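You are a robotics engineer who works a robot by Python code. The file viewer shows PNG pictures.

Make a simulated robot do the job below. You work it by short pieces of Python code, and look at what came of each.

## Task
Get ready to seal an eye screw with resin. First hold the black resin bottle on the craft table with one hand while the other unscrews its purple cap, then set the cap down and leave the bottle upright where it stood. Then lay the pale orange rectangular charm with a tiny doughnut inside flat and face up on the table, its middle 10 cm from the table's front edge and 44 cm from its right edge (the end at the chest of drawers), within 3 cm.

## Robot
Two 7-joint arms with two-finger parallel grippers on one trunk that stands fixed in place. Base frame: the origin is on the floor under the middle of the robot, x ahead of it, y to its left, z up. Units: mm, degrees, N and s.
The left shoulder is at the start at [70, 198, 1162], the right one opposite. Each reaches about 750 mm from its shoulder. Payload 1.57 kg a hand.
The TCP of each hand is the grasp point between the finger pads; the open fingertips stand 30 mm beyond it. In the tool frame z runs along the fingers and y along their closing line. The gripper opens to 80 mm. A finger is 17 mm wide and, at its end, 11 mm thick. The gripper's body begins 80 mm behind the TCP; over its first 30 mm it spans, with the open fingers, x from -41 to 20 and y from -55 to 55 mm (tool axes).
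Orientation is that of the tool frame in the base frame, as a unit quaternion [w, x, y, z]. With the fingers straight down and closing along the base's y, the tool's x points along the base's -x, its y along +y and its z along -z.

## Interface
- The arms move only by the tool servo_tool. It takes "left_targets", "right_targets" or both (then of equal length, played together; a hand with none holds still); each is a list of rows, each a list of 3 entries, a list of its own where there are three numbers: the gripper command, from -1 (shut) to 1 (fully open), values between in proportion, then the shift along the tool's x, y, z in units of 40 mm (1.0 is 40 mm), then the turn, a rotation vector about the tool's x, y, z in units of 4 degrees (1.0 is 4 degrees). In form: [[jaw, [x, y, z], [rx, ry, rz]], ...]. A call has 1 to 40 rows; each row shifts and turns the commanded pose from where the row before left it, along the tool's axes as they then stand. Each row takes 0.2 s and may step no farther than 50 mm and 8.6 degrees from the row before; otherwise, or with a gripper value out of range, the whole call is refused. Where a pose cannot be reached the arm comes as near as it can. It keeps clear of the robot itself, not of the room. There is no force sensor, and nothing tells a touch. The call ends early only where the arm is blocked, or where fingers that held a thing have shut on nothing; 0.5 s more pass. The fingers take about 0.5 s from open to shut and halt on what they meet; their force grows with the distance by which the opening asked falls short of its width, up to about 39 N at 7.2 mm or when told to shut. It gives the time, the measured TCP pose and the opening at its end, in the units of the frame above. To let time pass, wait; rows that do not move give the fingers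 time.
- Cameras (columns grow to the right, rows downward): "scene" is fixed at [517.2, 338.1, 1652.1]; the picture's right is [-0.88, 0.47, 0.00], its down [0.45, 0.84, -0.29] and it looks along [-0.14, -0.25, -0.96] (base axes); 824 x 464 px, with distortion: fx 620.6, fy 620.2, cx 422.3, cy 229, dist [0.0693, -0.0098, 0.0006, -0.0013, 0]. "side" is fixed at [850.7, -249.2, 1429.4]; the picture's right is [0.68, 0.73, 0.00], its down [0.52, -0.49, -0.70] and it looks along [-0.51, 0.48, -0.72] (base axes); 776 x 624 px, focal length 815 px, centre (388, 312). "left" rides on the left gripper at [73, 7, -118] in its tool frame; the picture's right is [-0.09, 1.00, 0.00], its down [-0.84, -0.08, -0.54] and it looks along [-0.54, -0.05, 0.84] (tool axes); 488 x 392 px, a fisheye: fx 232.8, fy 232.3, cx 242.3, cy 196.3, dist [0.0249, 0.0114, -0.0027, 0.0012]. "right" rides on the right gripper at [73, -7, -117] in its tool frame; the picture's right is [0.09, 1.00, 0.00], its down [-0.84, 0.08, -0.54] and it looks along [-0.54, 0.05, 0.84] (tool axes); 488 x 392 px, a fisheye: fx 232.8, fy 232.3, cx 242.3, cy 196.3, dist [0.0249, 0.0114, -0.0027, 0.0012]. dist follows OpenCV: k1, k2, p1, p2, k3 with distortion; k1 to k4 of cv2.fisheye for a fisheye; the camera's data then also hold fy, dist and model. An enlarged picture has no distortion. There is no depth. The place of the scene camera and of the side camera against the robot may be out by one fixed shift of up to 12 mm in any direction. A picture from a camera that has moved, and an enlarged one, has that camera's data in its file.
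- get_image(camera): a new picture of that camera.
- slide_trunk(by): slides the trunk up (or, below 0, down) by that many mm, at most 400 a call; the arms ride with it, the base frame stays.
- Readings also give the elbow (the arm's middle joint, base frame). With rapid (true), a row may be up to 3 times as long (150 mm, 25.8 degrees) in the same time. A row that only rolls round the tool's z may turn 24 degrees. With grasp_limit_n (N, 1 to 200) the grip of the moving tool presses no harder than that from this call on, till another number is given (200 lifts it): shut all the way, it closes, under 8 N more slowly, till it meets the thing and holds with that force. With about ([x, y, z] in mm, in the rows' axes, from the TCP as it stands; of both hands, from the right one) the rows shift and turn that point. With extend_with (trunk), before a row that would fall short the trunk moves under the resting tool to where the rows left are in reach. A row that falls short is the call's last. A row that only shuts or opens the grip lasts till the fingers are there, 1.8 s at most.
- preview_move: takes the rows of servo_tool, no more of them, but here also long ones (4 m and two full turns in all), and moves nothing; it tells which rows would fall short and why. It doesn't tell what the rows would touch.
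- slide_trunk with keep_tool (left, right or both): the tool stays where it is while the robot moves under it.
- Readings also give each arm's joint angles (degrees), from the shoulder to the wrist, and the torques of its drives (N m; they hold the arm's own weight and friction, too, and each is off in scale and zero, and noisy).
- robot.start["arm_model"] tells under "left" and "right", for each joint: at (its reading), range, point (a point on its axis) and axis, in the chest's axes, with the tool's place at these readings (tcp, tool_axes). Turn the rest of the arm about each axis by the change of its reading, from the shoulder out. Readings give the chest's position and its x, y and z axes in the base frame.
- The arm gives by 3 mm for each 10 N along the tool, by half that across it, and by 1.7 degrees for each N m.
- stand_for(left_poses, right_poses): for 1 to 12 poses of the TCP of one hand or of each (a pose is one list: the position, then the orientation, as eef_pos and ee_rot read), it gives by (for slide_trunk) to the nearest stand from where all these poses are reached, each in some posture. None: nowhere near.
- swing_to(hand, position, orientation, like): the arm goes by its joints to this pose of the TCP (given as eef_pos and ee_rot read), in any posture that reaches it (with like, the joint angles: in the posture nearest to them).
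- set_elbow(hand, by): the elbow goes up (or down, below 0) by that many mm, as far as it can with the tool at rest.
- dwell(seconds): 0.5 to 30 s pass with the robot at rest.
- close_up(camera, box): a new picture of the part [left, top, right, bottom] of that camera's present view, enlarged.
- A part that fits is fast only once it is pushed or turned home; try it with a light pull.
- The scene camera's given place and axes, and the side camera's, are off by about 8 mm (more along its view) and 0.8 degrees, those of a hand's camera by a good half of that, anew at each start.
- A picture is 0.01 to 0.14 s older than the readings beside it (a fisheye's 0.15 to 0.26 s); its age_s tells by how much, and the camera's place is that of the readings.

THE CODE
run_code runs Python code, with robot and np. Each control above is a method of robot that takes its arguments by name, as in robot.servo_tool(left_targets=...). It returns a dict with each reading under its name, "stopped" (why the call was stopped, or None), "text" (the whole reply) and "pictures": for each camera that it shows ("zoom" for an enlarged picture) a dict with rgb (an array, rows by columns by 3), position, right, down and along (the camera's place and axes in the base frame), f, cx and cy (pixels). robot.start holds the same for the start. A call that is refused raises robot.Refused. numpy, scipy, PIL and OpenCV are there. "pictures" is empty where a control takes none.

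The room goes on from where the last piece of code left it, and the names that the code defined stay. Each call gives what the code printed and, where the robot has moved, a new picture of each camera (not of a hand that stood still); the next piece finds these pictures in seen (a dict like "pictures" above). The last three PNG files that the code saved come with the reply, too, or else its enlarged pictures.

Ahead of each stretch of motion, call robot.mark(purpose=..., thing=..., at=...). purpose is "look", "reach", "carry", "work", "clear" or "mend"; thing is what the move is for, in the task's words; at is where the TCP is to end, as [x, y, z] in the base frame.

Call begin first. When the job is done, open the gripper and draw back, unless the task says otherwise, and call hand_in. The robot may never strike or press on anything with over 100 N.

Request:
begin()

```text
The code runs in /workdir/runs/start0.
clock: 0.0
left_eef_pos: [423.3, 337.4, 1036.5]
left_ee_rot: [0.0, -0.001, 1.0, 0.0]
left_grip_width: 80.1
left_joint angles: [-23.2, 113.1, 30.5, 113.3, 111.5, -86.5, 33.2]
left_joint torques: [6.7, 6.07, 5.39, -2.61, -0.99, 0.07, 0.01]
left_elbow: [136.6, 423.3, 1255.2]
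right_eef_pos: [390.7, 7.1, 1088.1]
right_ee_rot: [0.0, 0.0, 1.0, 0.0]
right_grip_width: 80.1
right_joint angles: [104.2, 20.3, -82.1, 84.5, -77.7, 103.7, -113.4]
right_joint torques: [10.31, -0.21, 5.47, -0.26, 0.61, 0.13, -0.25]
right_elbow: [308.2, -260.5, 1227.3]
trunk travel left (down, up): [-736.0, 204.0]
chest position: [2.9, 2.5, 1162.3]
chest axes: [[1.0, 0.0, -0.0025], [0.0, 1.0, -0.0011], [0.0025, 0.0011, 1.0]]
at 0 s; pictures: scene, right, left, side
```

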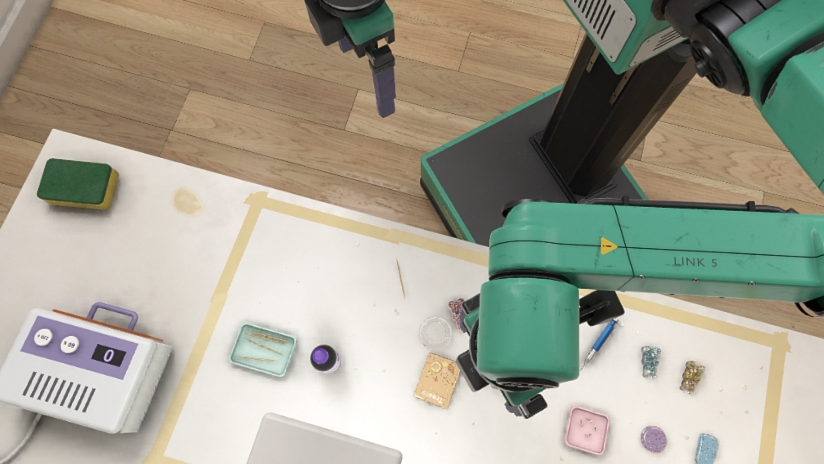

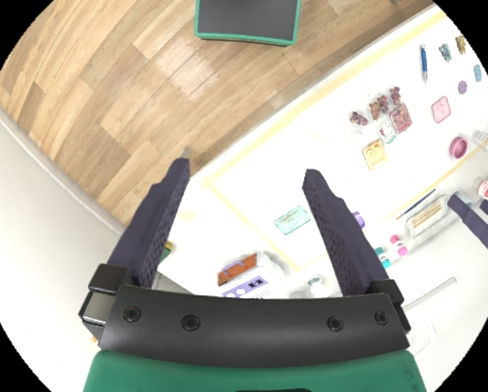

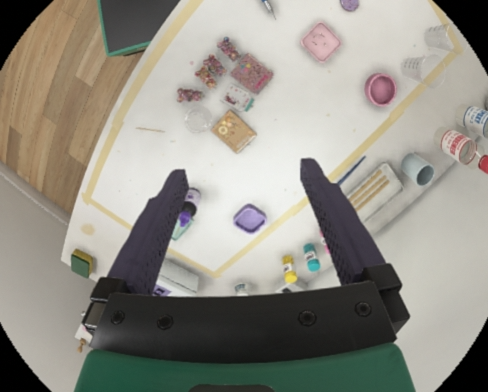

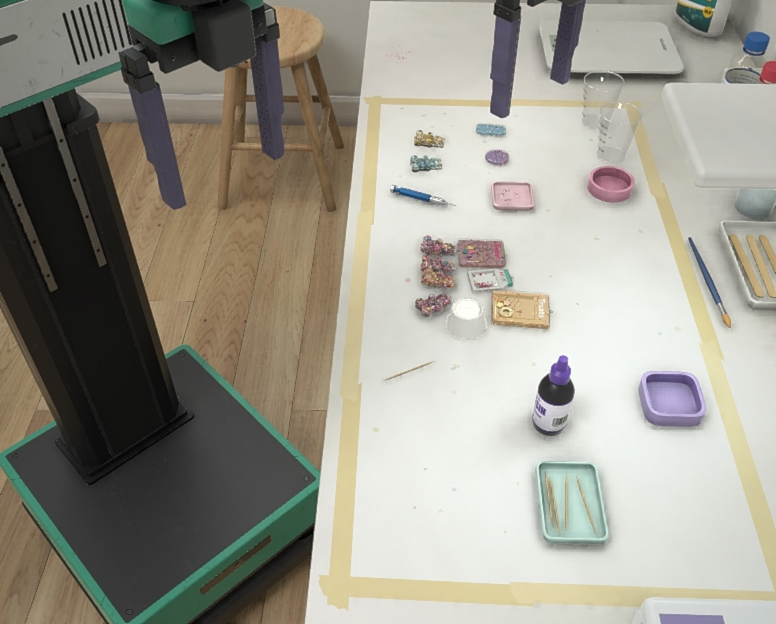

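```python
import json
from PIL import Image
s=robot.start
for k,v in s.items():
    if k not in('pictures',): print(k, v)
for c,p in s['pictures'].items():
    print(c,{k:v for k,v in p.items() if k!='rgb'})
z1=robot.close_up(camera='side',box=[480,330,630,450])
z2=robot.close_up(camera='side',box=[400,220,570,356])
z3=robot.close_up(camera='scene',box=[270,290,500,420])
print({k:v for k,v in z1['pictures']['zoom'].items() if k!='rgb'})
```

```text
stopped None
text clock: 0.0
left_eef_pos: [423.3, 337.4, 1036.5]
left_ee_rot: [0.0, -0.001, 1.0, 0.0]
left_grip_width: 80.1
left_joint angles: [-23.2, 113.1, 30.5, 113.3, 111.5, -86.5, 33.2]
left_joint torques: [6.7, 6.07, 5.39, -2.61, -0.99, 0.07, 0.01]
left_elbow: [136.6, 423.3, 1255.2]
right_eef_pos: [390.7, 7.1, 1088.1]
right_ee_rot: [0.0, 0.0, 1.0, 0.0]
right_grip_width: 80.1
right_joint angles: [104.2, 20.3, -82.1, 84.5, -77.7, 103.7, -113.4]
right_joint torques: [10.31, -0.21, 5.47, -0.26, 0.61, 0.13, -0.25]
right_elbow: [308.2, -260.5, 1227.3]
trunk travel left (down, up): [-736.0, 204.0]
chest position: [2.9, 2.5, 1162.3]
chest axes: [[1.0, 0.0, -0.0025], [0.0, 1.0, -0.0011], [0.0025, 0.0011, 1.0]]
clock 0.0
left_eef_pos [423.3, 337.4, 1036.5]
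left_ee_rot [0.0, -0.001, 1.0, 0.0]
left_grip_width 80.1
left_joint angles [-23.2, 113.1, 30.5, 113.3, 111.5, -86.5, 33.2]
left_joint torques [6.7, 6.07, 5.39, -2.61, -0.99, 0.07, 0.01]
left_elbow [136.6, 423.3, 1255.2]
right_eef_pos [390.7, 7.1, 1088.1]
right_ee_rot [0.0, 0.0, 1.0, 0.0]
right_grip_width 80.1
right_joint angles [104.2, 20.3, -82.1, 84.5, -77.7, 103.7, -113.4]
right_joint torques [10.31, -0.21, 5.47, -0.26, 0.61, 0.13, -0.25]
right_elbow [308.2, -260.5, 1227.3]
trunk travel left (down, up) [-736.0, 204.0]
chest position [2.9, 2.5, 1162.3]
chest axes [[1.0, 0.0, -0.0025], [0.0, 1.0, -0.0011], [0.0025, 0.0011, 1.0]]
arm_model {'left': {'at': [-23.16, 113.05, 30.52, 113.28, 111.47, -86.54, 33.25], 'range': [[-66.0, 170.0], [-23.0, 147.0], [-147.0, 147.0], [2.0, 144.0], [-164.0, 164.0], [-115.0, 115.0], [-172.0, 172.0]], 'point': [[67.0, 132.3, 0.6], [67.0, 197.1, 0.7], [78.5, 266.1, 27.8], [132.4, 421.4, 93.6], [223.3, 392.8, 98.6], [416.8, 335.0, 87.7], [417.0, 335.0, 32.7]], 'axis': [[0.0, -1.0, -0.0011], [0.9204, 0.0004, -0.3909], [-0.1531, -0.9198, -0.3614], [0.1576, 0.3383, -0.9277], [-0.8357, 0.5462, 0.0573], [-0.5473, -0.8369, -0.0036], [-0.0045, -0.0013, 1.0]], 'slides': [False, False, False, False, False, False, False], 'tcp': [417.7, 335.3, -122.3], 'tool_axes': [[-1.0, -0.0011, -0.0045], [-0.0011, 1.0, 0.0013], [0.0045, 0.0013, -1.0]]}, 'right': {'at': [104.21, 20.31, -82.1, 84.47, -77.71, 103.71, -113.41], 'range': [[-66.0, 170.0], [-23.0, 147.0], [-147.0, 147.0], [2.0, 144.0], [-164.0, 164.0], [-115.0, 115.0], [-172.0, 172.0]], 'point': [[67.0, -134.8, 0.3], [67.0, -199.6, 0.3], [135.1, -225.6, 17.7], [302.3, -260.6, 64.4], [361.8, -191.4, 92.2], [383.8, 4.2, 138.6], [384.1, 4.3, 83.6]], 'axis': [[0.0, -1.0, -0.0011], [0.248, 0.001, -0.9688], [0.9085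, -0.3473, 0.2322], [-0.2918, -0.1299, 0.9476], [0.3851, 0.8909, 0.2407], [-0.9176, 0.3976, -0.0035], [0.0047, 0.0021, -1.0]], 'slides': [False, False, False, False, False, False, False], 'tcp': [384.8, 4.7, -71.3], 'tool_axes': [[-1.0, 0.0003, -0.0047], [0.0003, 1.0, 0.0021], [0.0047, 0.0021, -1.0]]}}
scene {'position': array([ 517.2,  338.1, 1652.1]), 'right': array([-0.8817,  0.4717,  0.    ]), 'down': array([ 0.4518,  0.8446, -0.2872]), 'along': array([-0.1355, -0.2533, -0.9579]), 'f': 620.6, 'cx': 422.3, 'cy': 229.0, 'fy': 620.2, 'dist': array([ 0.0693, -0.0098,  0.0006, -0.0013,  0.    ]), 'model': 'radial', 'age_s': 0.108}
right {'position': array([3.1760e+02, 3.0000e-01, 1.2057e+03]), 'right': array([-9.070e-02,  9.959e-01,  4.000e-04]), 'down': array([0.8369, 0.076 , 0.542 ]), 'along': array([ 0.5397,  0.0495, -0.8404]), 'f': 232.8, 'cx': 242.3, 'cy': 196.3, 'fy': 232.3, 'dist': array([ 0.0249,  0.0114, -0.0027,  0.0012]), 'model': 'fisheye', 'age_s': 0.203}
left {'position': array([ 349.3,  345.4, 1154.1]), 'right': array([ 0.0921,  0.9958, -0.0016]), 'down': array([ 0.8371, -0.0765,  0.5418]), 'along': array([ 0.5393, -0.0513, -0.8405]), 'f': 232.8, 'cx': 242.3, 'cy': 196.3, 'fy': 232.3, 'dist': array([ 0.0249,  0.0114, -0.0027,  0.0012]), 'model': 'fisheye', 'age_s': 0.212}
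side {'position': array([ 850.7, -249.2, 1429.4]), 'right': array([0.6831, 0.7303, 0.    ]), 'down': array([ 0.5245, -0.4907, -0.6958]), 'along': array([-0.5081,  0.4753, -0.7183]), 'f': 814.8, 'cx': 388.0, 'cy': 312.0, 'age_s': 0.094}
{'position': array([ 850.7, -249.2, 1429.4]), 'right': array([0.6831, 0.7303, 0.    ]), 'down': array([ 0.5245, -0.4907, -0.6958]), 'along': array([-0.5081,  0.4753, -0.7183]), 'f': 4215.1, 'cx': -475.9, 'cy': -91.5, 'age_s': 0.094}
at 0 s; pictures: 002_zoom.png, 003_zoom.png, 004_zoom.png
```

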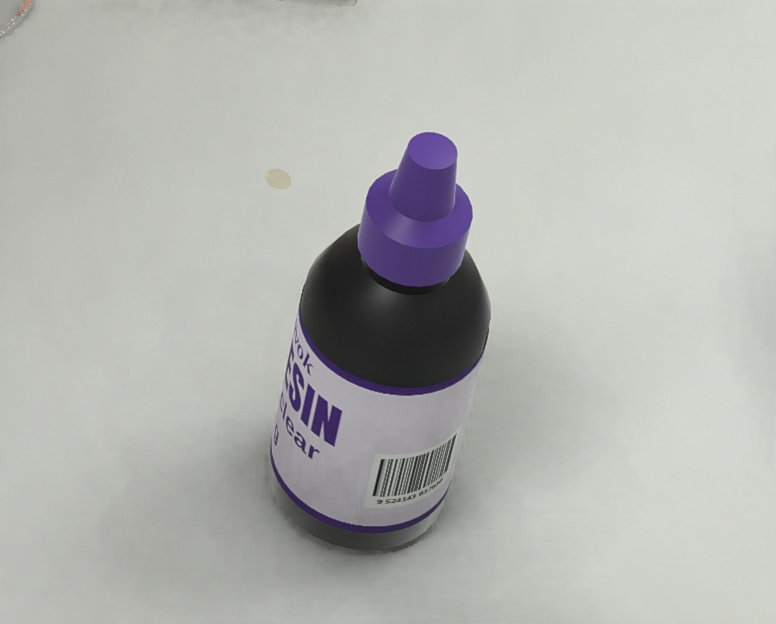

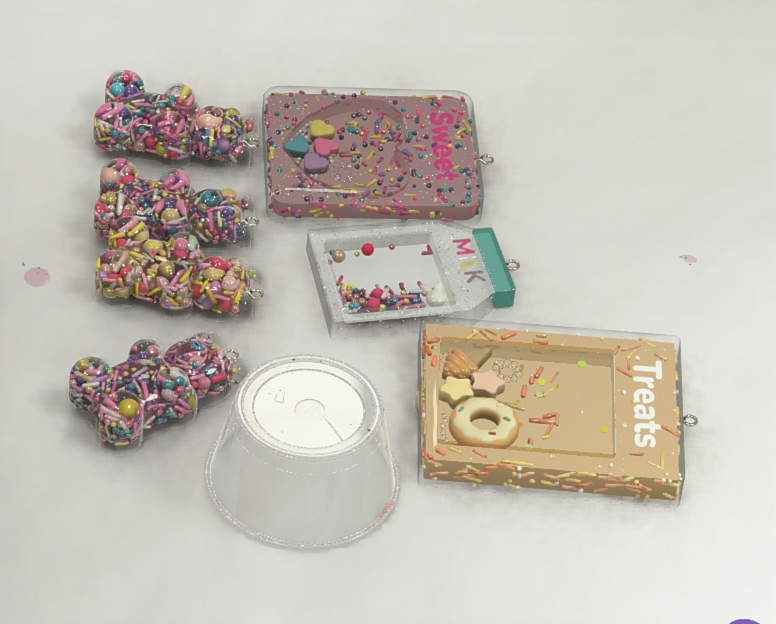

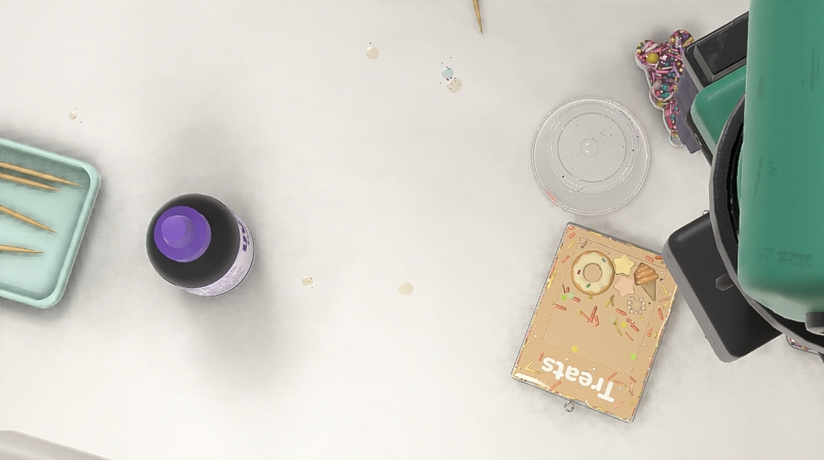

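```python
import cv2
from scipy.spatial.transform import Rotation as Rot
from scipy.optimize import least_squares
np.set_printoptions(precision=2,suppress=True,linewidth=150)
P0=s['pictures']
def camR(p): 
    M=np.array([p['right'],p['down'],p['along']]).T
    u,_,vt=np.linalg.svd(M); return u@vt
def Kof(p): return np.array([[p['f'],0,p['cx']],[0,p.get('fy',p['f']),p['cy']],[0,0,1.]])
def norm_pt(p,uv):
    uv=np.array(uv,float).reshape(1,1,2);K=Kof(p)
    m=p.get('model')
    if m=='fisheye': x=cv2.fisheye.undistortPoints(uv,K,np.array(p['dist'],float)).ravel()
    elif m=='radial': x=cv2.undistortPoints(uv,K,np.array(p['dist'],float)).ravel()
    else: x=np.array([(uv[0,0,0]-K[0,2])/K[0,0],(uv[0,0,1]-K[1,2])/K[1,1]])
    return np.array([x[0],x[1],1.])
def ray(p,uv):
    d=camR(p)@norm_pt(p,uv); return np.array(p['position'],float),d/np.linalg.norm(d)
def onz(p,uv,z):
    o,d=ray(p,uv); return o+d*(z-o[2])/d[2]
def proj(p,X):
    X=np.atleast_2d(np.array(X,float)); c=(X-p['position'])@camR(p);K=Kof(p);m=p.get('model')
    if m=='fisheye': r=cv2.fisheye.projectPoints(c.reshape(-1,1,3),np.zeros(3),np.zeros(3),K,np.array(p['dist'],float))[0]
    else: r=cv2.projectPoints(c.reshape(-1,1,3),np.zeros(3),np.zeros(3),K,np.array(p['dist'],float) if m=='radial' else None)[0]
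    return r.reshape(-1,2)
def tri(obs):
    A=np.zeros((3,3));b=np.zeros(3);rs=[ray(p,uv) for p,uv in obs]
    for o,d in rs:
        M=np.eye(3)-np.outer(d,d);A+=M;b+=M@o
    X=np.linalg.solve(A,b)
    return X,np.array([np.linalg.norm(np.cross(X-o,d)) for o,d in rs])
Z1,Z2,Z3=[z['pictures']['zoom'] for z in (z1,z2,z3)]
print('cap tip',tri([(Z1,(432,150)),(Z3,(176,231))]))
print('spot',tri([(Z1,(278,179)),(Z3,(406,289))]))
print('donut',tri([(Z2,(484,419)),(Z3,(592,272))]))
print('eye',tri([(Z2,(691,421)),(Z3,(569,407))]))
print('cup top',tri([(Z2,(310,408)),(Z3,(590,147))]))
def zoom(cam,box): return robot.close_up(camera=cam,box=box)['pictures']['zoom']
Z4=zoom('scene',[0,0,280,240])
Z5=zoom('right',[0,60,300,340])
Z6=zoom('left',[130,20,330,250])
```

```text
cap tip (array([598.16, 211.51, 851.4 ]), array([0.29, 0.29]))
spot (array([537.68, 259.76, 752.94]), array([0.76, 0.76]))
donut (array([470.13, 289.51, 763.84]), array([0.94, 0.94]))
eye (array([502.82, 330.47, 759.06]), array([1.57, 1.57]))
cup top (array([448.59, 247.79, 780.78]), array([0.67, 0.67]))
at 0 s; pictures: 005_zoom.png, 006_zoom.png, 007_zoom.png
```

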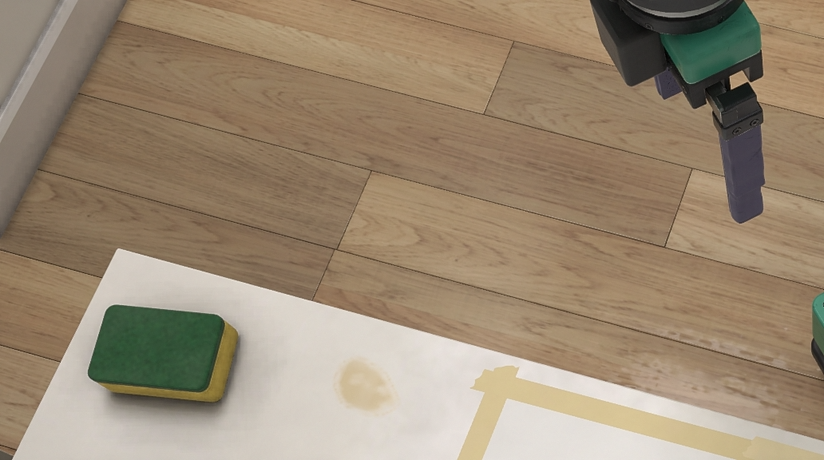

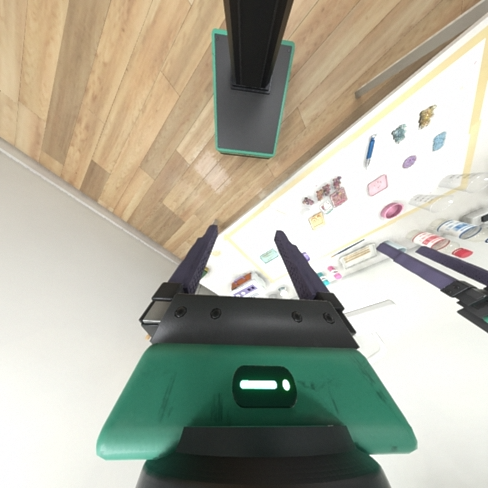

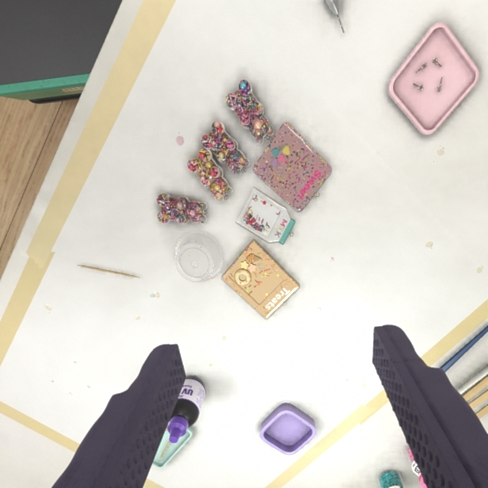

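```python
L1=zoom('left',[180,85,260,165])
L2=zoom('left',[155,175,225,245])
R1=zoom('right',[335,105,405,175])
```

```text
at 0 s; pictures: 008_zoom.png, 009_zoom.png, 010_zoom.png
```

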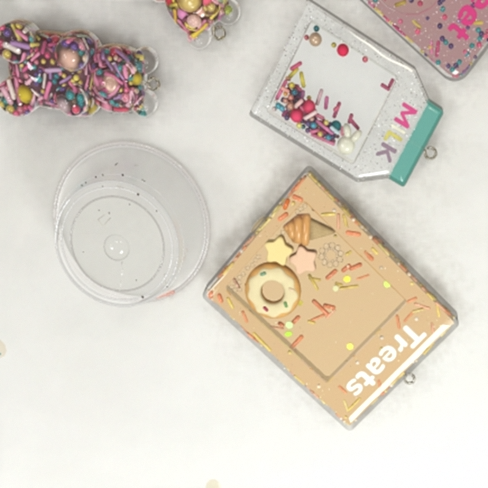

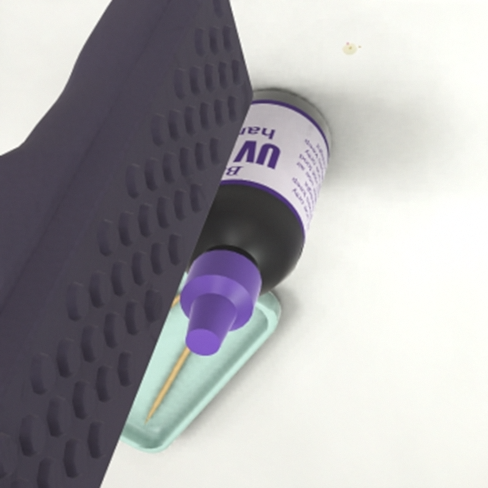

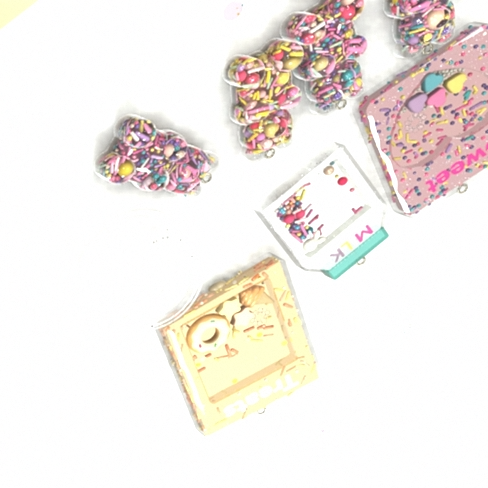

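```python
F1=zoom('side',[470,20,600,125])
F2=zoom('side',[140,100,300,228])
F3=zoom('scene',[315,45,455,125])
```

```text
at 0 s; pictures: 011_zoom.png, 012_zoom.png, 013_zoom.png
```

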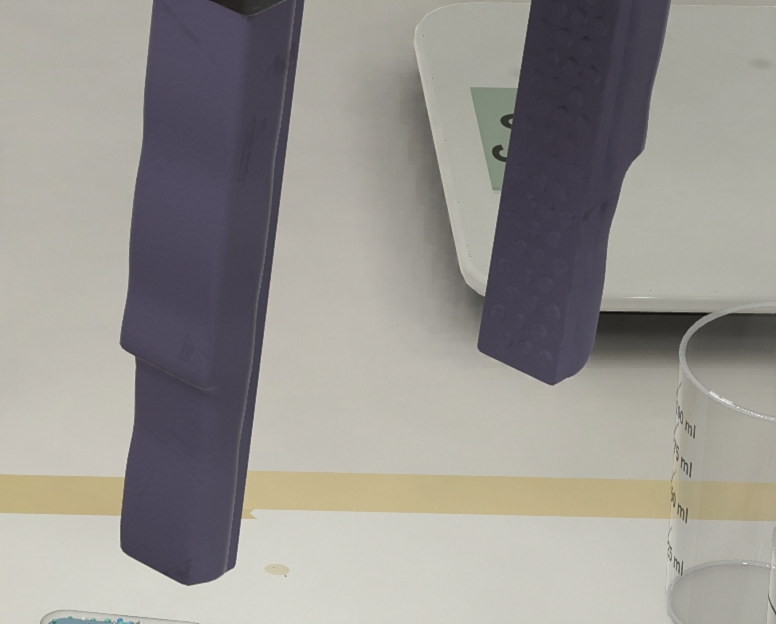

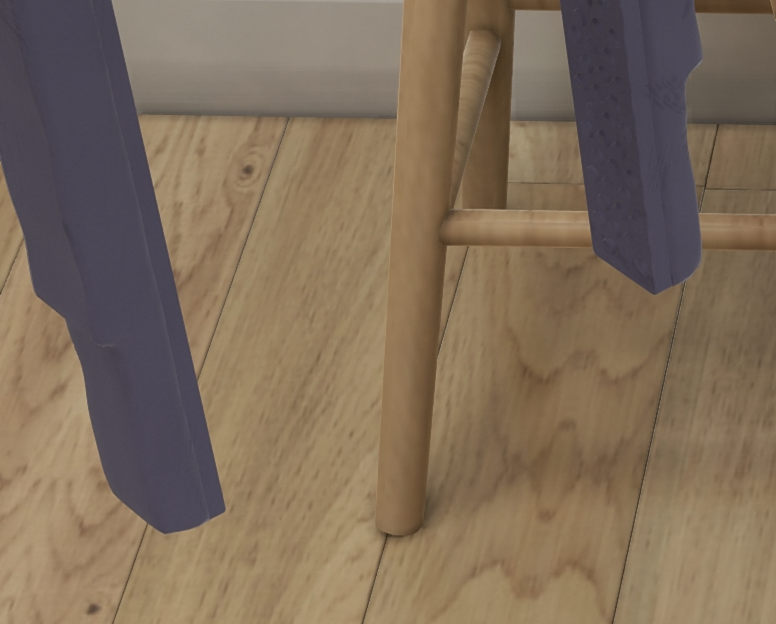

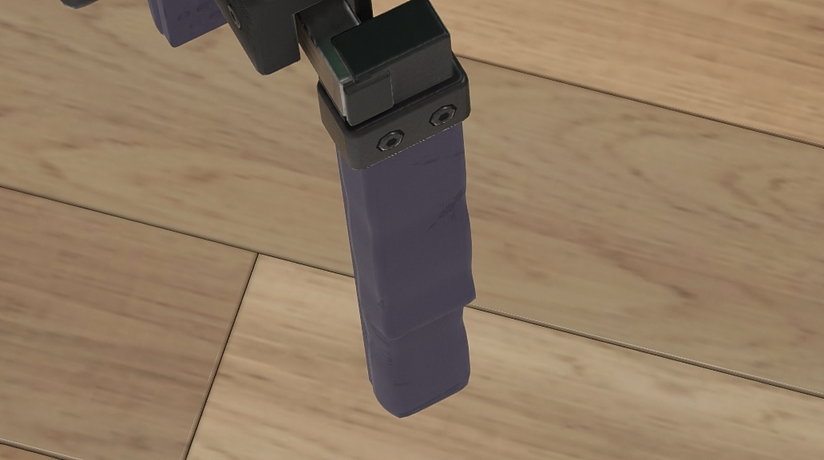

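```python
L3=zoom('left',[40,185,140,285])
R2=zoom('right',[140,160,240,260])
R3=zoom('right',[260,170,380,290])
```

```text
at 0 s; pictures: 014_zoom.png, 015_zoom.png, 016_zoom.png
```

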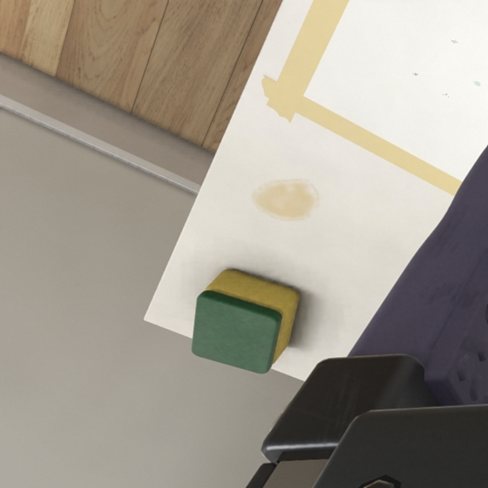

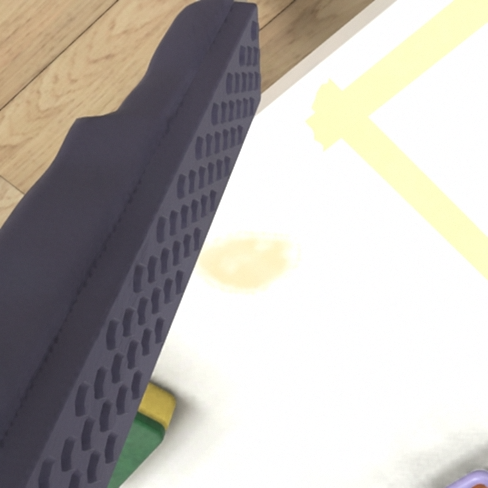

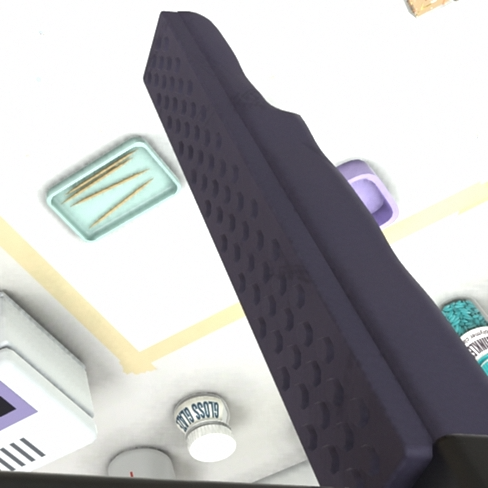

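```python
L4=zoom('left',[150,140,220,210])
L5=zoom('left',[275,135,345,205])
L6=zoom('left',[255,0,365,110])
```

```text
at 0 s; pictures: 017_zoom.png, 018_zoom.png, 019_zoom.png
```

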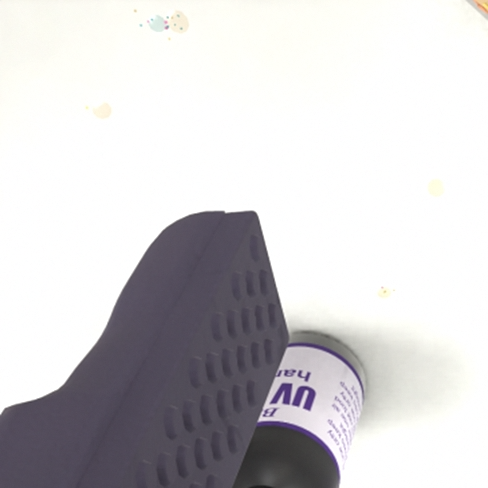

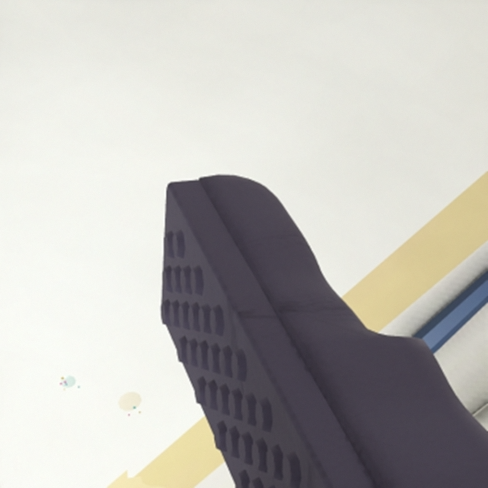

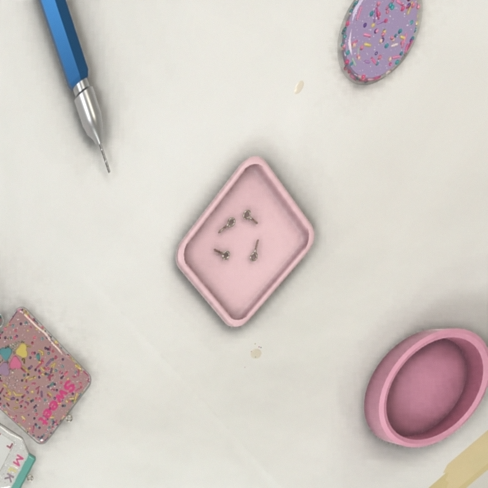

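```python
S1=zoom('side',[380,110,550,246])
S2=zoom('scene',[560,310,824,458])
S3=zoom('side',[300,344,650,624])
```

```text
at 0 s; pictures: 020_zoom.png, 021_zoom.png, 022_zoom.png
```

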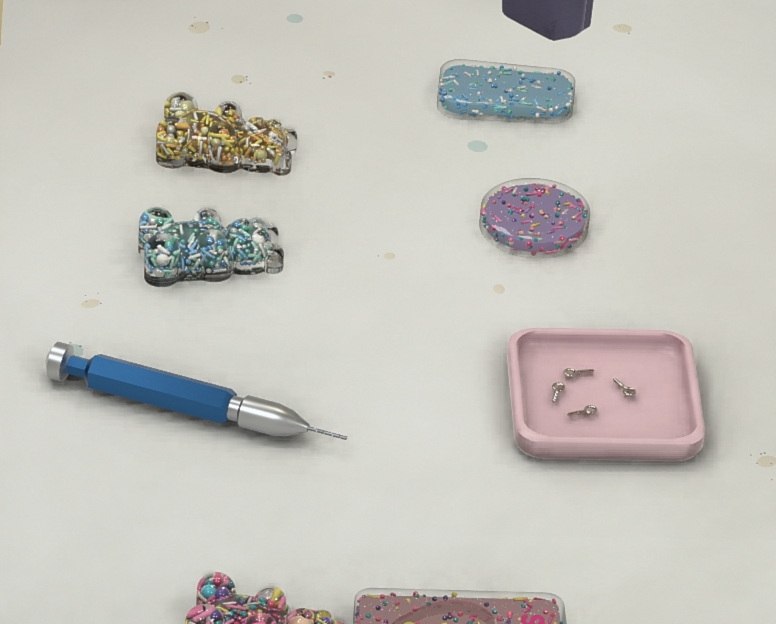

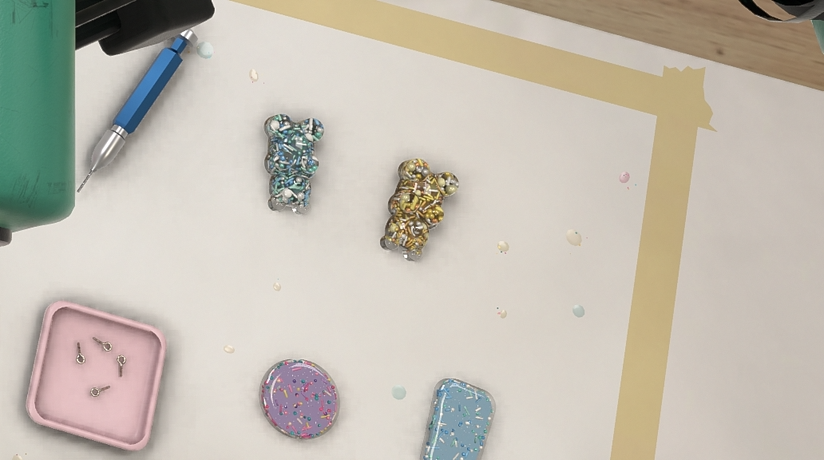

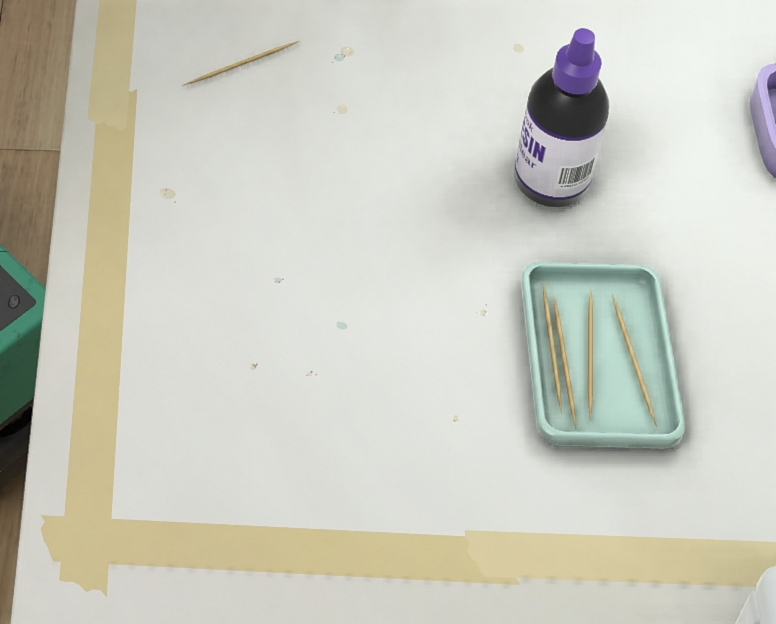

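```python
def qR(q): return Rot.from_quat([q[1],q[2],q[3],q[0]]).as_matrix()
def Rq(R): 
    q=Rot.from_matrix(R).as_quat(); return [float(q[3]),float(q[0]),float(q[1]),float(q[2])]
for n,ps in dict(side=[Z1,Z2,F1,F2,S1,S3,P0['side']],scene=[Z3,Z4,F3,S2,P0['scene']],left=[L1,L2,L3,L4,L5,L6,Z6,P0['left']],right=[R1,R2,R3,Z5,P0['right']]).items():
    for p in ps: p['cam']=n
def zoom(cam,box):
    p=robot.close_up(camera=cam,box=[int(b) for b in box])['pictures']['zoom'];p['cam']=cam;return p
CAMS=['scene','side','left','right']
corr={c:np.zeros(6) for c in CAMS}
def C(p,cr=None):
    v=(cr or corr)[p['cam']];R=camR(p);q=dict(p)
    q['position']=np.array(p['position'])+R@v[:3]
    R2_=R@Rot.from_rotvec(np.radians(v[3:])).as_matrix()
    q['right'],q['down'],q['along']=R2_.T
    return q
pts={
 'captip':(0,[(Z1,(432,150)),(Z3,(176,231)),(L2,(204,342))]),
 'spot':(1,[(Z1,(278,179)),(Z3,(406,289)),(L4,(435,188))]),
 'spot2':(1,[(Z3,(308,282)),(L4,(384,292))]),
 'spot3':(1,[(Z3,(373,52)),(L4,(103,111)),(S3,(342,109.5))]),
 'spot4':(1,[(Z3,(454,85)),(L4,(179,22)),(S3,(347,51))]),
 'donut':(0,[(Z2,(484,419)),(Z3,(592,272)),(L1,(272,291)),(R1,(208,334))]),
 'eye':(0,[(Z2,(691,421)),(Z3,(569,407)),(L1,(410,378))]),
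 'eye2':(0,[(Z2,(513,265)),(L1,(431,152)),(R1,(361,261))]),
 'cup':(0,[(Z2,(310,408)),(Z3,(590,147)),(L1,(116,246))]),
 'drill':(0,[(S1,(347,437.5)),(S2,(78,191)),(L6,(109,172))]),
 'spot5':(1,[(S1,(499,289)),(S2,(229,349)),(L6,(298,87))]),
 'spot6':(1,[(S1,(766,461)),(L6,(256,352))]),
 'spot7':(1,[(S1,(294,18)),(S2,(578,311))]),
 'spot8':(1,[(S1,(90,303)),(S2,(254,75))]),
 'tapec':(1,[(S3,(112,519)),(Z4,(506,399)),(L3,(296,111)),(R2,(368,118))]),
 'corner':(1,[(Z4,(118,248)),(L3,(144,320))]),
}
TL=np.array(s['left_eef_pos']);RL=qR(s['left_ee_rot']);TR=np.array(s['right_eef_pos']);RR=qR(s['right_ee_rot'])
known=[(F1,(478,348),TL,RL,(1,1)),(F1,(553,385),TL,RL,(-1,1)),(F1,(235,568),TL,RL,(-1,-1)),
 (F2,(594,251),TR,RR,(1,1)),(F2,(655,294),TR,RR,(-1,1)),(F2,(226,511),TR,RR,(-1,-1)),(F3,(172,47),TR,RR,(-1,-1)),
 (R2,(256,4),TR,RR,(1,-1)),(R2,(261,98),TR,RR,(-1,-1)),(R3,(163,12),TR,RR,(1,1)),(R3,(143,79),TR,RR,(-1,1)),
 (L4,(256,211),TL,RL,(1,-1)),(L4,(289,338),TL,RL,(-1,-1)),(L5,(168,183),TL,RL,(1,1)),(L5,(162,318),TL,RL,(-1,1))]
def fit(verbose=True):
    names=list(pts)
    X0=np.concatenate([tri(pts[n][1])[0] for n in names])
    x0=np.concatenate([np.zeros(24),[752,8.5,30],X0])
    def res(x,show=False):
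        cr={c:x[6*i:6*i+6] for i,c in enumerate(CAMS)};h,w,tz=x[24:27];X=x[27:].reshape(-1,3);r=[]
        for c in CAMS:
            sg=np.array([9,9,10,.7,.7,.7]) if c in('scene','side') else np.array([3,3,3,.4,.4,.4])
            r+=list(cr[c]/sg)
        r+=[(w-8.5)/1,(tz-30)/1]
        cache={}
        def e(p,uv,P,sig):
            if id(p) not in cache: cache[id(p)]=C(p,cr)
            q=cache[id(p)];c=np.array([q['right'],q['down'],q['along']])@(P-q['position']);n=norm_pt(p,uv)
            return (c[:2]-n[:2]*c[2])*c[2]/np.linalg.norm(c)/sig
        for n,P in zip(names,X):
            for p,uv in pts[n][1]:
                ee=e(p,uv,P,.4);r+=list(ee)
                if show and np.abs(ee).max()>1.5: print('  res',n,p['cam'],ee*.4)
            if pts[n][0]: r.append((P[2]-h)/.3)
        for p,uv,T,R,(a,b) in known:
            ee=e(p,uv,T+R@np.array([a*w,b*40,tz]),.7);r+=list(ee)
            if show and np.abs(ee).max()>1: print('  finger',p['cam'],ee*.7)
        return np.array(r)
    sol=least_squares(res,x0);x=sol.x
    for i,c in enumerate(CAMS): corr[c]=x[6*i:6*i+6]
    W=dict(zip(names,x[27:].reshape(-1,3)))
    if verbose:
        res(x,True);print(corr,x[24:27],sol.cost)
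        sd=np.sqrt(np.diag(np.linalg.inv(sol.jac.T@sol.jac)))
        print('h sd',sd[24])
        for i,n in enumerate(names): print(n,W[n],sd[27+3*i:30+3*i])
    return W,x[24]
W,H=fit()
```

```text
res spot3 left [-0.78  0.43]
  res spot4 left [-0.81  0.49]
  res tapec side [0.6  0.32]
  res tapec scene [-2.36 -1.35]
  res tapec left [ 2.32 -4.72]
  res corner scene [0.88 0.35]
  res corner left [-0.64  1.94]
  finger side [-0.8  -0.08]
  finger side [-0.73 -0.1 ]
  finger side [ 0.2  -0.86]
  finger right [ 0.82 -0.04]
  finger right [-1.03 -0.29]
  finger right [-0.72 -0.16]
  finger left [0.82 0.74]
{'scene': array([  8.32,  -2.99, -14.13,  -0.29,   0.44,   1.03]), 'side': array([-8.14, -4.43,  3.69,  0.2 ,  0.4 , -0.09]), 'left': array([-1.53, -1.75,  2.53, -0.03, -0.22,  0.56]), 'right': array([-4.77, -2.43,  1.98, -0.1 ,  0.32,  0.14])} [751.68   8.09  29.49] 178.9541062346683
h sd 1.3043888754170132
captip [590.13 216.86 851.53] [0.63 0.51 1.21]
spot [529.34 267.59 751.59] [0.75 0.55 1.31]
spot2 [562.38 245.86 751.57] [0.82 0.57 1.33]
spot3 [496.01 176.42 751.34] [0.78 0.53 1.3 ]
spot4 [472.76 204.96 751.4 ] [0.76 0.53 1.3 ]
donut [460.72 299.18 760.24] [0.71 0.55 1.31]
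eye [494.61 340.09 756.94] [0.72 0.59 1.36]
eye2 [425.29 352.73 755.42] [0.75 0.66 1.35]
cup [438.16 257.24 776.91] [0.69 0.51 1.28]
drill [284.12 403.12 756.88] [0.96 0.84 1.44]
spot5 [261.78 495.04 751.73] [1.1  1.04 1.34]
spot6 [370.6  489.04 751.77] [0.92 0.96 1.34]
spot7 [113.2  559.02 751.63] [1.51 1.46 1.35]
spot8 [180.93 399.01 751.55] [1.22 1.04 1.33]
tapec [578.56 -42.69 753.07] [1.09 0.69 1.33]
corner [ 801.5  -317.22  751.16] [2.2  1.73 1.35]
at 0 s; pictures: none, as the robot has not moved
```

```python
pts['tapec'][1][2]=(L3,(303,95))
W,H=fit()
print('front edge')
E=[onz(C(S3),uv,H) for uv in [(76,0),(60,150),(42,318),(11,622)]]+[onz(C(Z4),uv,H) for uv in [(118,248),(313,300),(822,440)]]+[onz(C(S2),(822,91),H),onz(C(P0['side']),(370,2),H)]
E=np.array(E);print(E)
m=E.mean(0);u=np.linalg.svd(E-m)[2][0];u*=np.sign(u[1]);v=np.array([u[1],-u[0],0]);print(u,v,(E-m)@v)
Cn=W['corner'].copy();Cn[2]=H
print('right edge dir',onz(C(Z4),(13,459),H)-Cn)
target=Cn+440*u+100*v;print('target',target)
def uvw(P): P=np.array(P)-Cn;return np.array([P@u,P@v,P[2]])
for n in W: print(n,uvw(W[n]))
```

```text
res tapec scene [ 0.26 -0.63]
  finger side [ 0.79 -0.69]
  finger right [-0.71 -0.27]
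{'scene': array([ 10.99,  -0.39, -14.74,  -0.04,   0.24,   0.83]), 'side': array([-3.33, -5.58,  0.73,  0.06, -0.  , -0.03]), 'left': array([-0.34, -0.63,  2.21,  0.28, -0.42, -0.02]), 'right': array([-4.36, -1.62,  3.58,  0.28,  0.21,  0.2 ])} [749.68   8.06  29.51] 21.216241821694368
h sd 1.305791952905543
captip [590.2  216.66 850.84] [0.63 0.51 1.21]
spot [528.84 266.59 749.77] [0.75 0.55 1.31]
spot2 [562.18 244.89 749.69] [0.83 0.57 1.33]
spot3 [495.84 174.92 749.73] [0.78 0.53 1.3 ]
spot4 [472.38 203.44 749.74] [0.76 0.53 1.3 ]
donut [459.83 297.97 758.86] [0.71 0.55 1.31]
eye [493.65 339.13 755.2 ] [0.72 0.59 1.37]
eye2 [424.18 351.33 754.01] [0.75 0.66 1.36]
cup [437.55 255.85 776.05] [0.69 0.51 1.28]
drill [282.14 401.42 755.09] [0.97 0.84 1.44]
spot5 [259.32 493.44 749.68] [1.11 1.03 1.34]
spot6 [368.48 487.83 749.67] [0.92 0.96 1.34]
spot7 [110.64 556.7  749.65] [1.52 1.45 1.35]
spot8 [178.79 396.97 749.65] [1.23 1.04 1.33]
tapec [577.44 -43.32 749.57] [1.09 0.69 1.33]
corner [ 805.55 -320.7   749.68] [2.21 1.73 1.35]
front edge
[[ 354.48  127.41  749.68]
 [ 421.85   60.1   749.68]
 [ 486.59   -4.64  749.68]
 [ 582.47  -99.66  749.68]
 [ 805.39 -320.91  749.68]
 [ 680.84 -198.16  749.68]
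 [ 372.67  110.37  749.68]
 [ -50.27  532.65  749.68]
 [-246.84  726.67  749.68]]
[-0.71  0.71  0.  ] [0.71 0.71 0.  ] [-0.26 -0.36 -0.49 -0.08  0.65 -0.37  0.51  0.91 -0.49]
right edge dir [134.66 134.23  -0.  ]
target [564.58  60.79 749.68]
captip [531.91 228.46 101.16]
spot [610.62 220.49   0.08]
spot2 [571.69 228.67   0.  ]
spot3 [569.26 132.27   0.04]
spot4 [606.01 135.91   0.06]
donut [681.65 193.99   9.18]
eye [686.76 247.01   5.52]
eye2 [744.56 206.6    4.33]
cup [667.68 148.43  26.37]
drill [880.52 141.77   5.4 ]
spot5 [961.65 190.83  -0.  ]
spot6 [880.39 263.93  -0.01]
spot7 [1111.6   130.64   -0.03]
spot8 [950.56  65.66  -0.03]
tapec [357.39  35.35  -0.11]
corner [-0.  0. -0.]
at 0 s; pictures: none, as the robot has not moved
```

```python
for a,b in [((697,182),(267,414)),((665,87),(401,452))]:
    X,e=tri([(C(P0['side']),a),(C(P0['scene']),b)]);print('lamp',X,e,uvw(X))
B=W['captip'].copy();B[2]=H
def circ(c,r,z,n=72):
    t=np.linspace(0,2*np.pi,n);return np.c_[c[0]+r*np.cos(t),c[1]+r*np.sin(t),np.full(n,z)]
def draw(p,curves,fn,sc=1):
    im=np.ascontiguousarray(p['rgb']).copy()
    if sc!=1: im=cv2.resize(im,None,fx=sc,fy=sc,interpolation=cv2.INTER_CUBIC)
    for cv in curves:
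        q=proj(C(p),cv)*sc
        cv2.polylines(im,[np.round(q*16).astype(np.int32)],False,(255,0,0),1,cv2.LINE_AA,4)
    Image.fromarray(im).save(fn)
prof=[(18,1),(18,9),(18,52),(10.5,73),(10.5,85),(4.5,101)]
draw(Z1,[circ(B,r,H+z) for r,z in prof],'a.png')
draw(L2,[circ(B,r,H+z) for r,z in prof],'b.png',2)
Z7=zoom('side',[560,0,776,330]);Image.fromarray(Z7['rgb']).save('c.png')
```

```text
lamp [ 635.65  273.86 1051.72] [0.14 0.14] [540.12 301.06 302.03]
lamp [ 542.75  365.32 1057.3 ] [1.23 1.23] [670.49 300.23 307.62]
at 0 s; pictures: a.png, b.png, c.png
```

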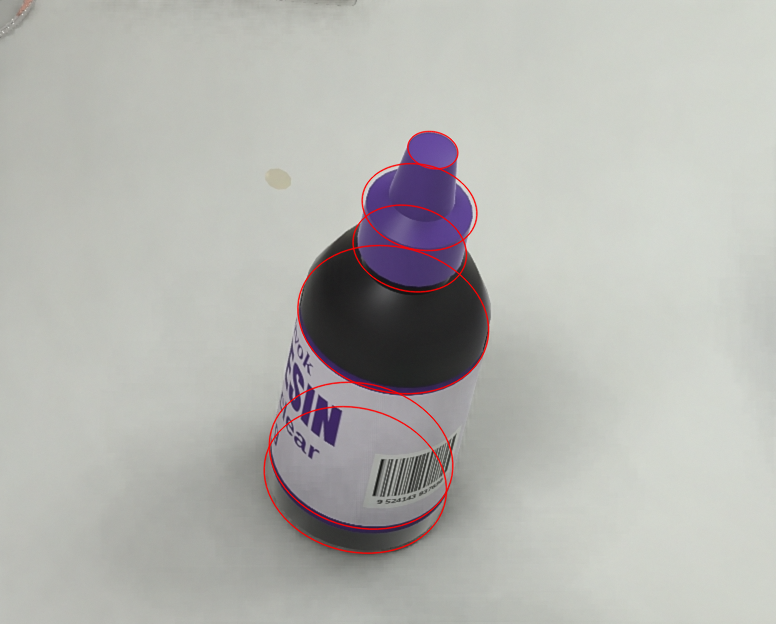

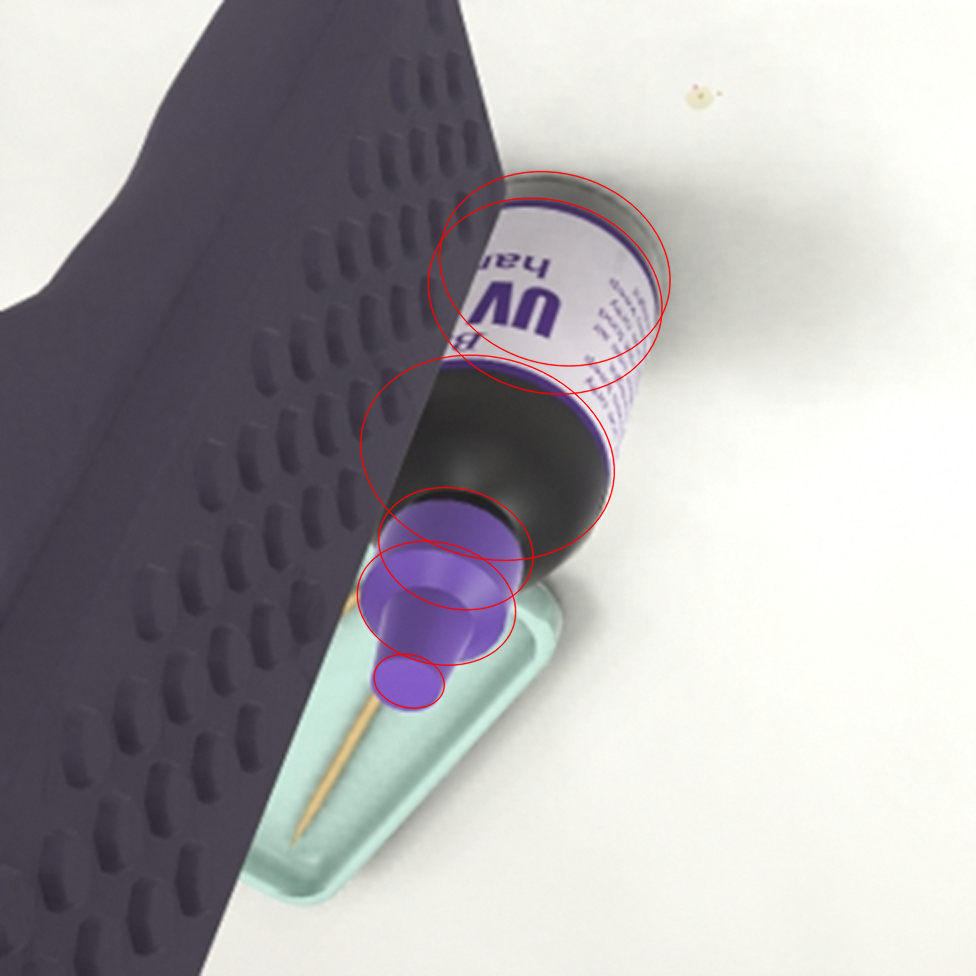

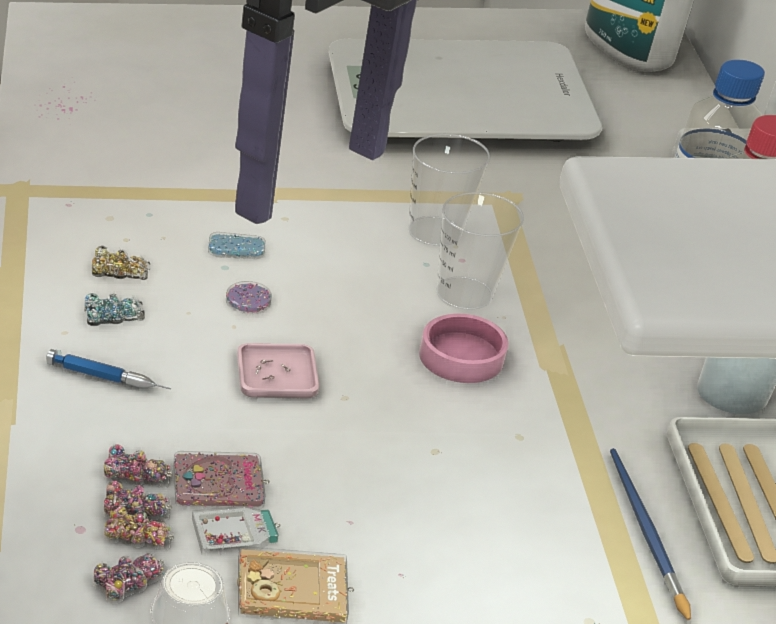

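```python
G1=zoom('scene',[380,180,824,430])
G2=zoom('side',[90,0,330,193])
G3=zoom('right',[388,150,488,290])
```

```text
at 0 s; pictures: 024_zoom.png, 025_zoom.png, 026_zoom.png
```

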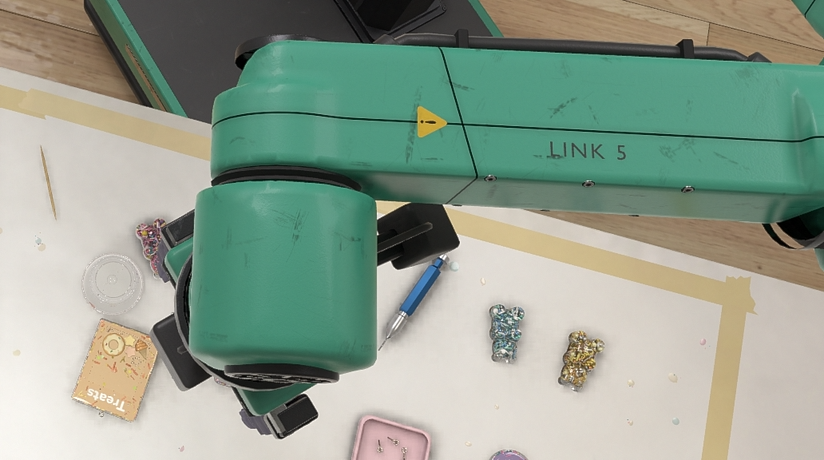

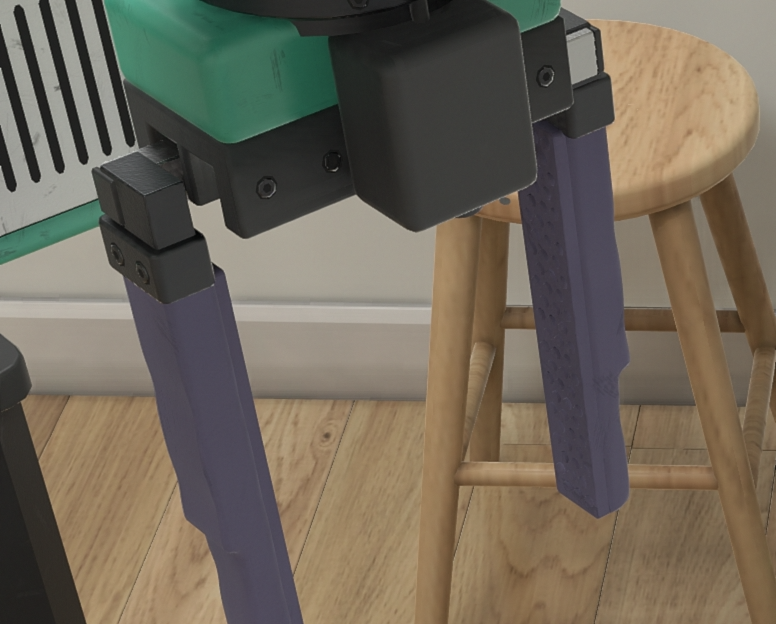

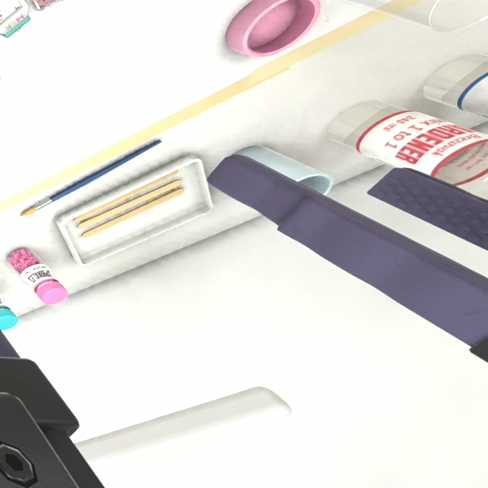

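```python
AM=s['arm_model'];st=dict(s)
def fk(hand,q,chest=None):
    m=AM[hand];Cp=np.array(st['chest position'] if chest is None else chest,float);CA=np.array(st['chest axes']).T
    R=np.eye(3);t=np.zeros(3);Ps=[];As=[];Rs=[]
    for i in range(7):
        p=np.array(m['point'][i]);a=np.array(m['axis'][i]);a=a/np.linalg.norm(a)
        Ps.append(Cp+CA@(R@p+t));As.append(CA@R@a)
        Ri=Rot.from_rotvec(a*np.radians(q[i]-m['at'][i])).as_matrix()
        t=R@(p-Ri@p)+t;R=R@Ri
    return Cp+CA@(R@np.array(m['tcp'])+t),CA@R@np.array(m['tool_axes']).T,np.array(Ps),np.array(As)
for h in('left','right'):
    T,R,Ps,As=fk(h,st[h+'_joint angles']);print(h,T,st[h+'_eef_pos']);print(np.c_[Ps,As])
T,R,Ps,As=fk('right',st['right_joint angles'])
w=Ps[5];a6=As[5];fw=np.cross([0,0,1],a6);fw*=np.sign(fw[1])
for name,uv,z in [('l6 top corner',(195,190),w[2]),('l6',(190,352),w[2]),('l6',(376,360),w[2]),('l6 cap',(282,383),w[2]-20),('l6 cap',(282,368),w[2]+20),('l5 outer',(275,36),w[2]+10),('l5 end',(211,130),w[2]),('cable',(560,38),w[2]-20),
   ('cam',(459,245),TR[2]+125),('cam',(441,204),TR[2]+125),('cam',(398,269),TR[2]+140),('cam arm',(432,226),TR[2]+135),('motor',(150,328),TR[2]+125),('motor',(183,390),TR[2]+125),('ring',(175,315),TR[2]+145),('fing',(318,415),TR[2]+95),('fing',(277,438),TR[2]+95)]:
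    X=onz(C(G1),uv,z);print(name,'wrist fr',np.round([(X-w)@a6,(X-w)@fw],1),'tool',RR.T@(X-TR))
```

```text
left [ 420.21  337.44 1038.28] [423.3, 337.4, 1036.5]
[[  69.9   134.8  1162.59   -0.     -1.      0.  ]
 [  69.9   199.6  1162.62    0.92   -0.     -0.39]
 [  81.51  268.6  1189.66   -0.15   -0.92   -0.36]
 [ 135.68  423.91 1255.23    0.15    0.34   -0.93]
 [ 226.58  395.26 1259.91   -0.84    0.55    0.06]
 [ 420.01  337.36 1248.28   -0.55   -0.84   -0.  ]
 [ 420.02  337.3  1193.28   -0.     -0.      1.  ]]
right [ 387.33    7.24 1089.94] [390.7, 7.1, 1088.1]
[[  69.9  -132.3  1162.58   -0.     -1.      0.  ]
 [  69.9  -197.1  1162.65    0.25   -0.     -0.97]
 [ 138.05 -223.07 1179.9     0.91   -0.35    0.23]
 [ 305.38 -257.99 1226.19   -0.29   -0.13    0.95]
 [ 364.91 -188.71 1253.75    0.39    0.89    0.24]
 [ 386.9     6.96 1299.85   -0.92    0.4    -0.  ]
 [ 387.05    7.   1244.85    0.      0.     -1.  ]]
l6 top corner wrist fr [ 64.4 288.3] tool [ -51.47  290.04 -211.75]
l6 wrist fr [ 56.5 339.1] tool [ -78.97  333.57 -211.75]
l6 wrist fr [113.8 347.2] tool [ -29.57  363.74 -211.75]
l6 cap wrist fr [ 87.  350.7] tool [ -55.56  356.33 -191.75]
l6 cap wrist fr [ 80.9 347.5] tool [ -59.83  350.96 -231.75]
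l5 outer wrist fr [ 95.9 241.7] tool [  -4.13  259.78 -221.75]
l5 end wrist fr [ 72.2 268.8] tool [ -36.63  275.26 -211.75]
cable wrist fr [203.  242.4] tool [  93.86  302.93 -191.75]
cam wrist fr [175.8 303.4] tool [  44.58  348.11 -125.  ]
cam wrist fr [171.7 286.5] tool [  47.6   330.96 -125.  ]
cam wrist fr [145.8 312.1] tool [  13.69  344.17 -140.  ]
cam arm wrist fr [163.3 296.4] tool [  35.99  336.67 -135.  ]
motor wrist fr [ 50.3 323.6] tool [ -78.53  316.77 -125.  ]
motor wrist fr [ 60.3 347.9] tool [ -79.11  343.08 -125.  ]
ring wrist fr [ 58.9 321.4] tool [ -69.8   318.17 -145.  ]
fing wrist fr [116.  362.2] tool [-33.65 378.29 -95.  ]
fing wrist fr [ 98.2 369.4] tool [-52.86 377.83 -95.  ]
at 0 s; pictures: none, as the robot has not moved
```

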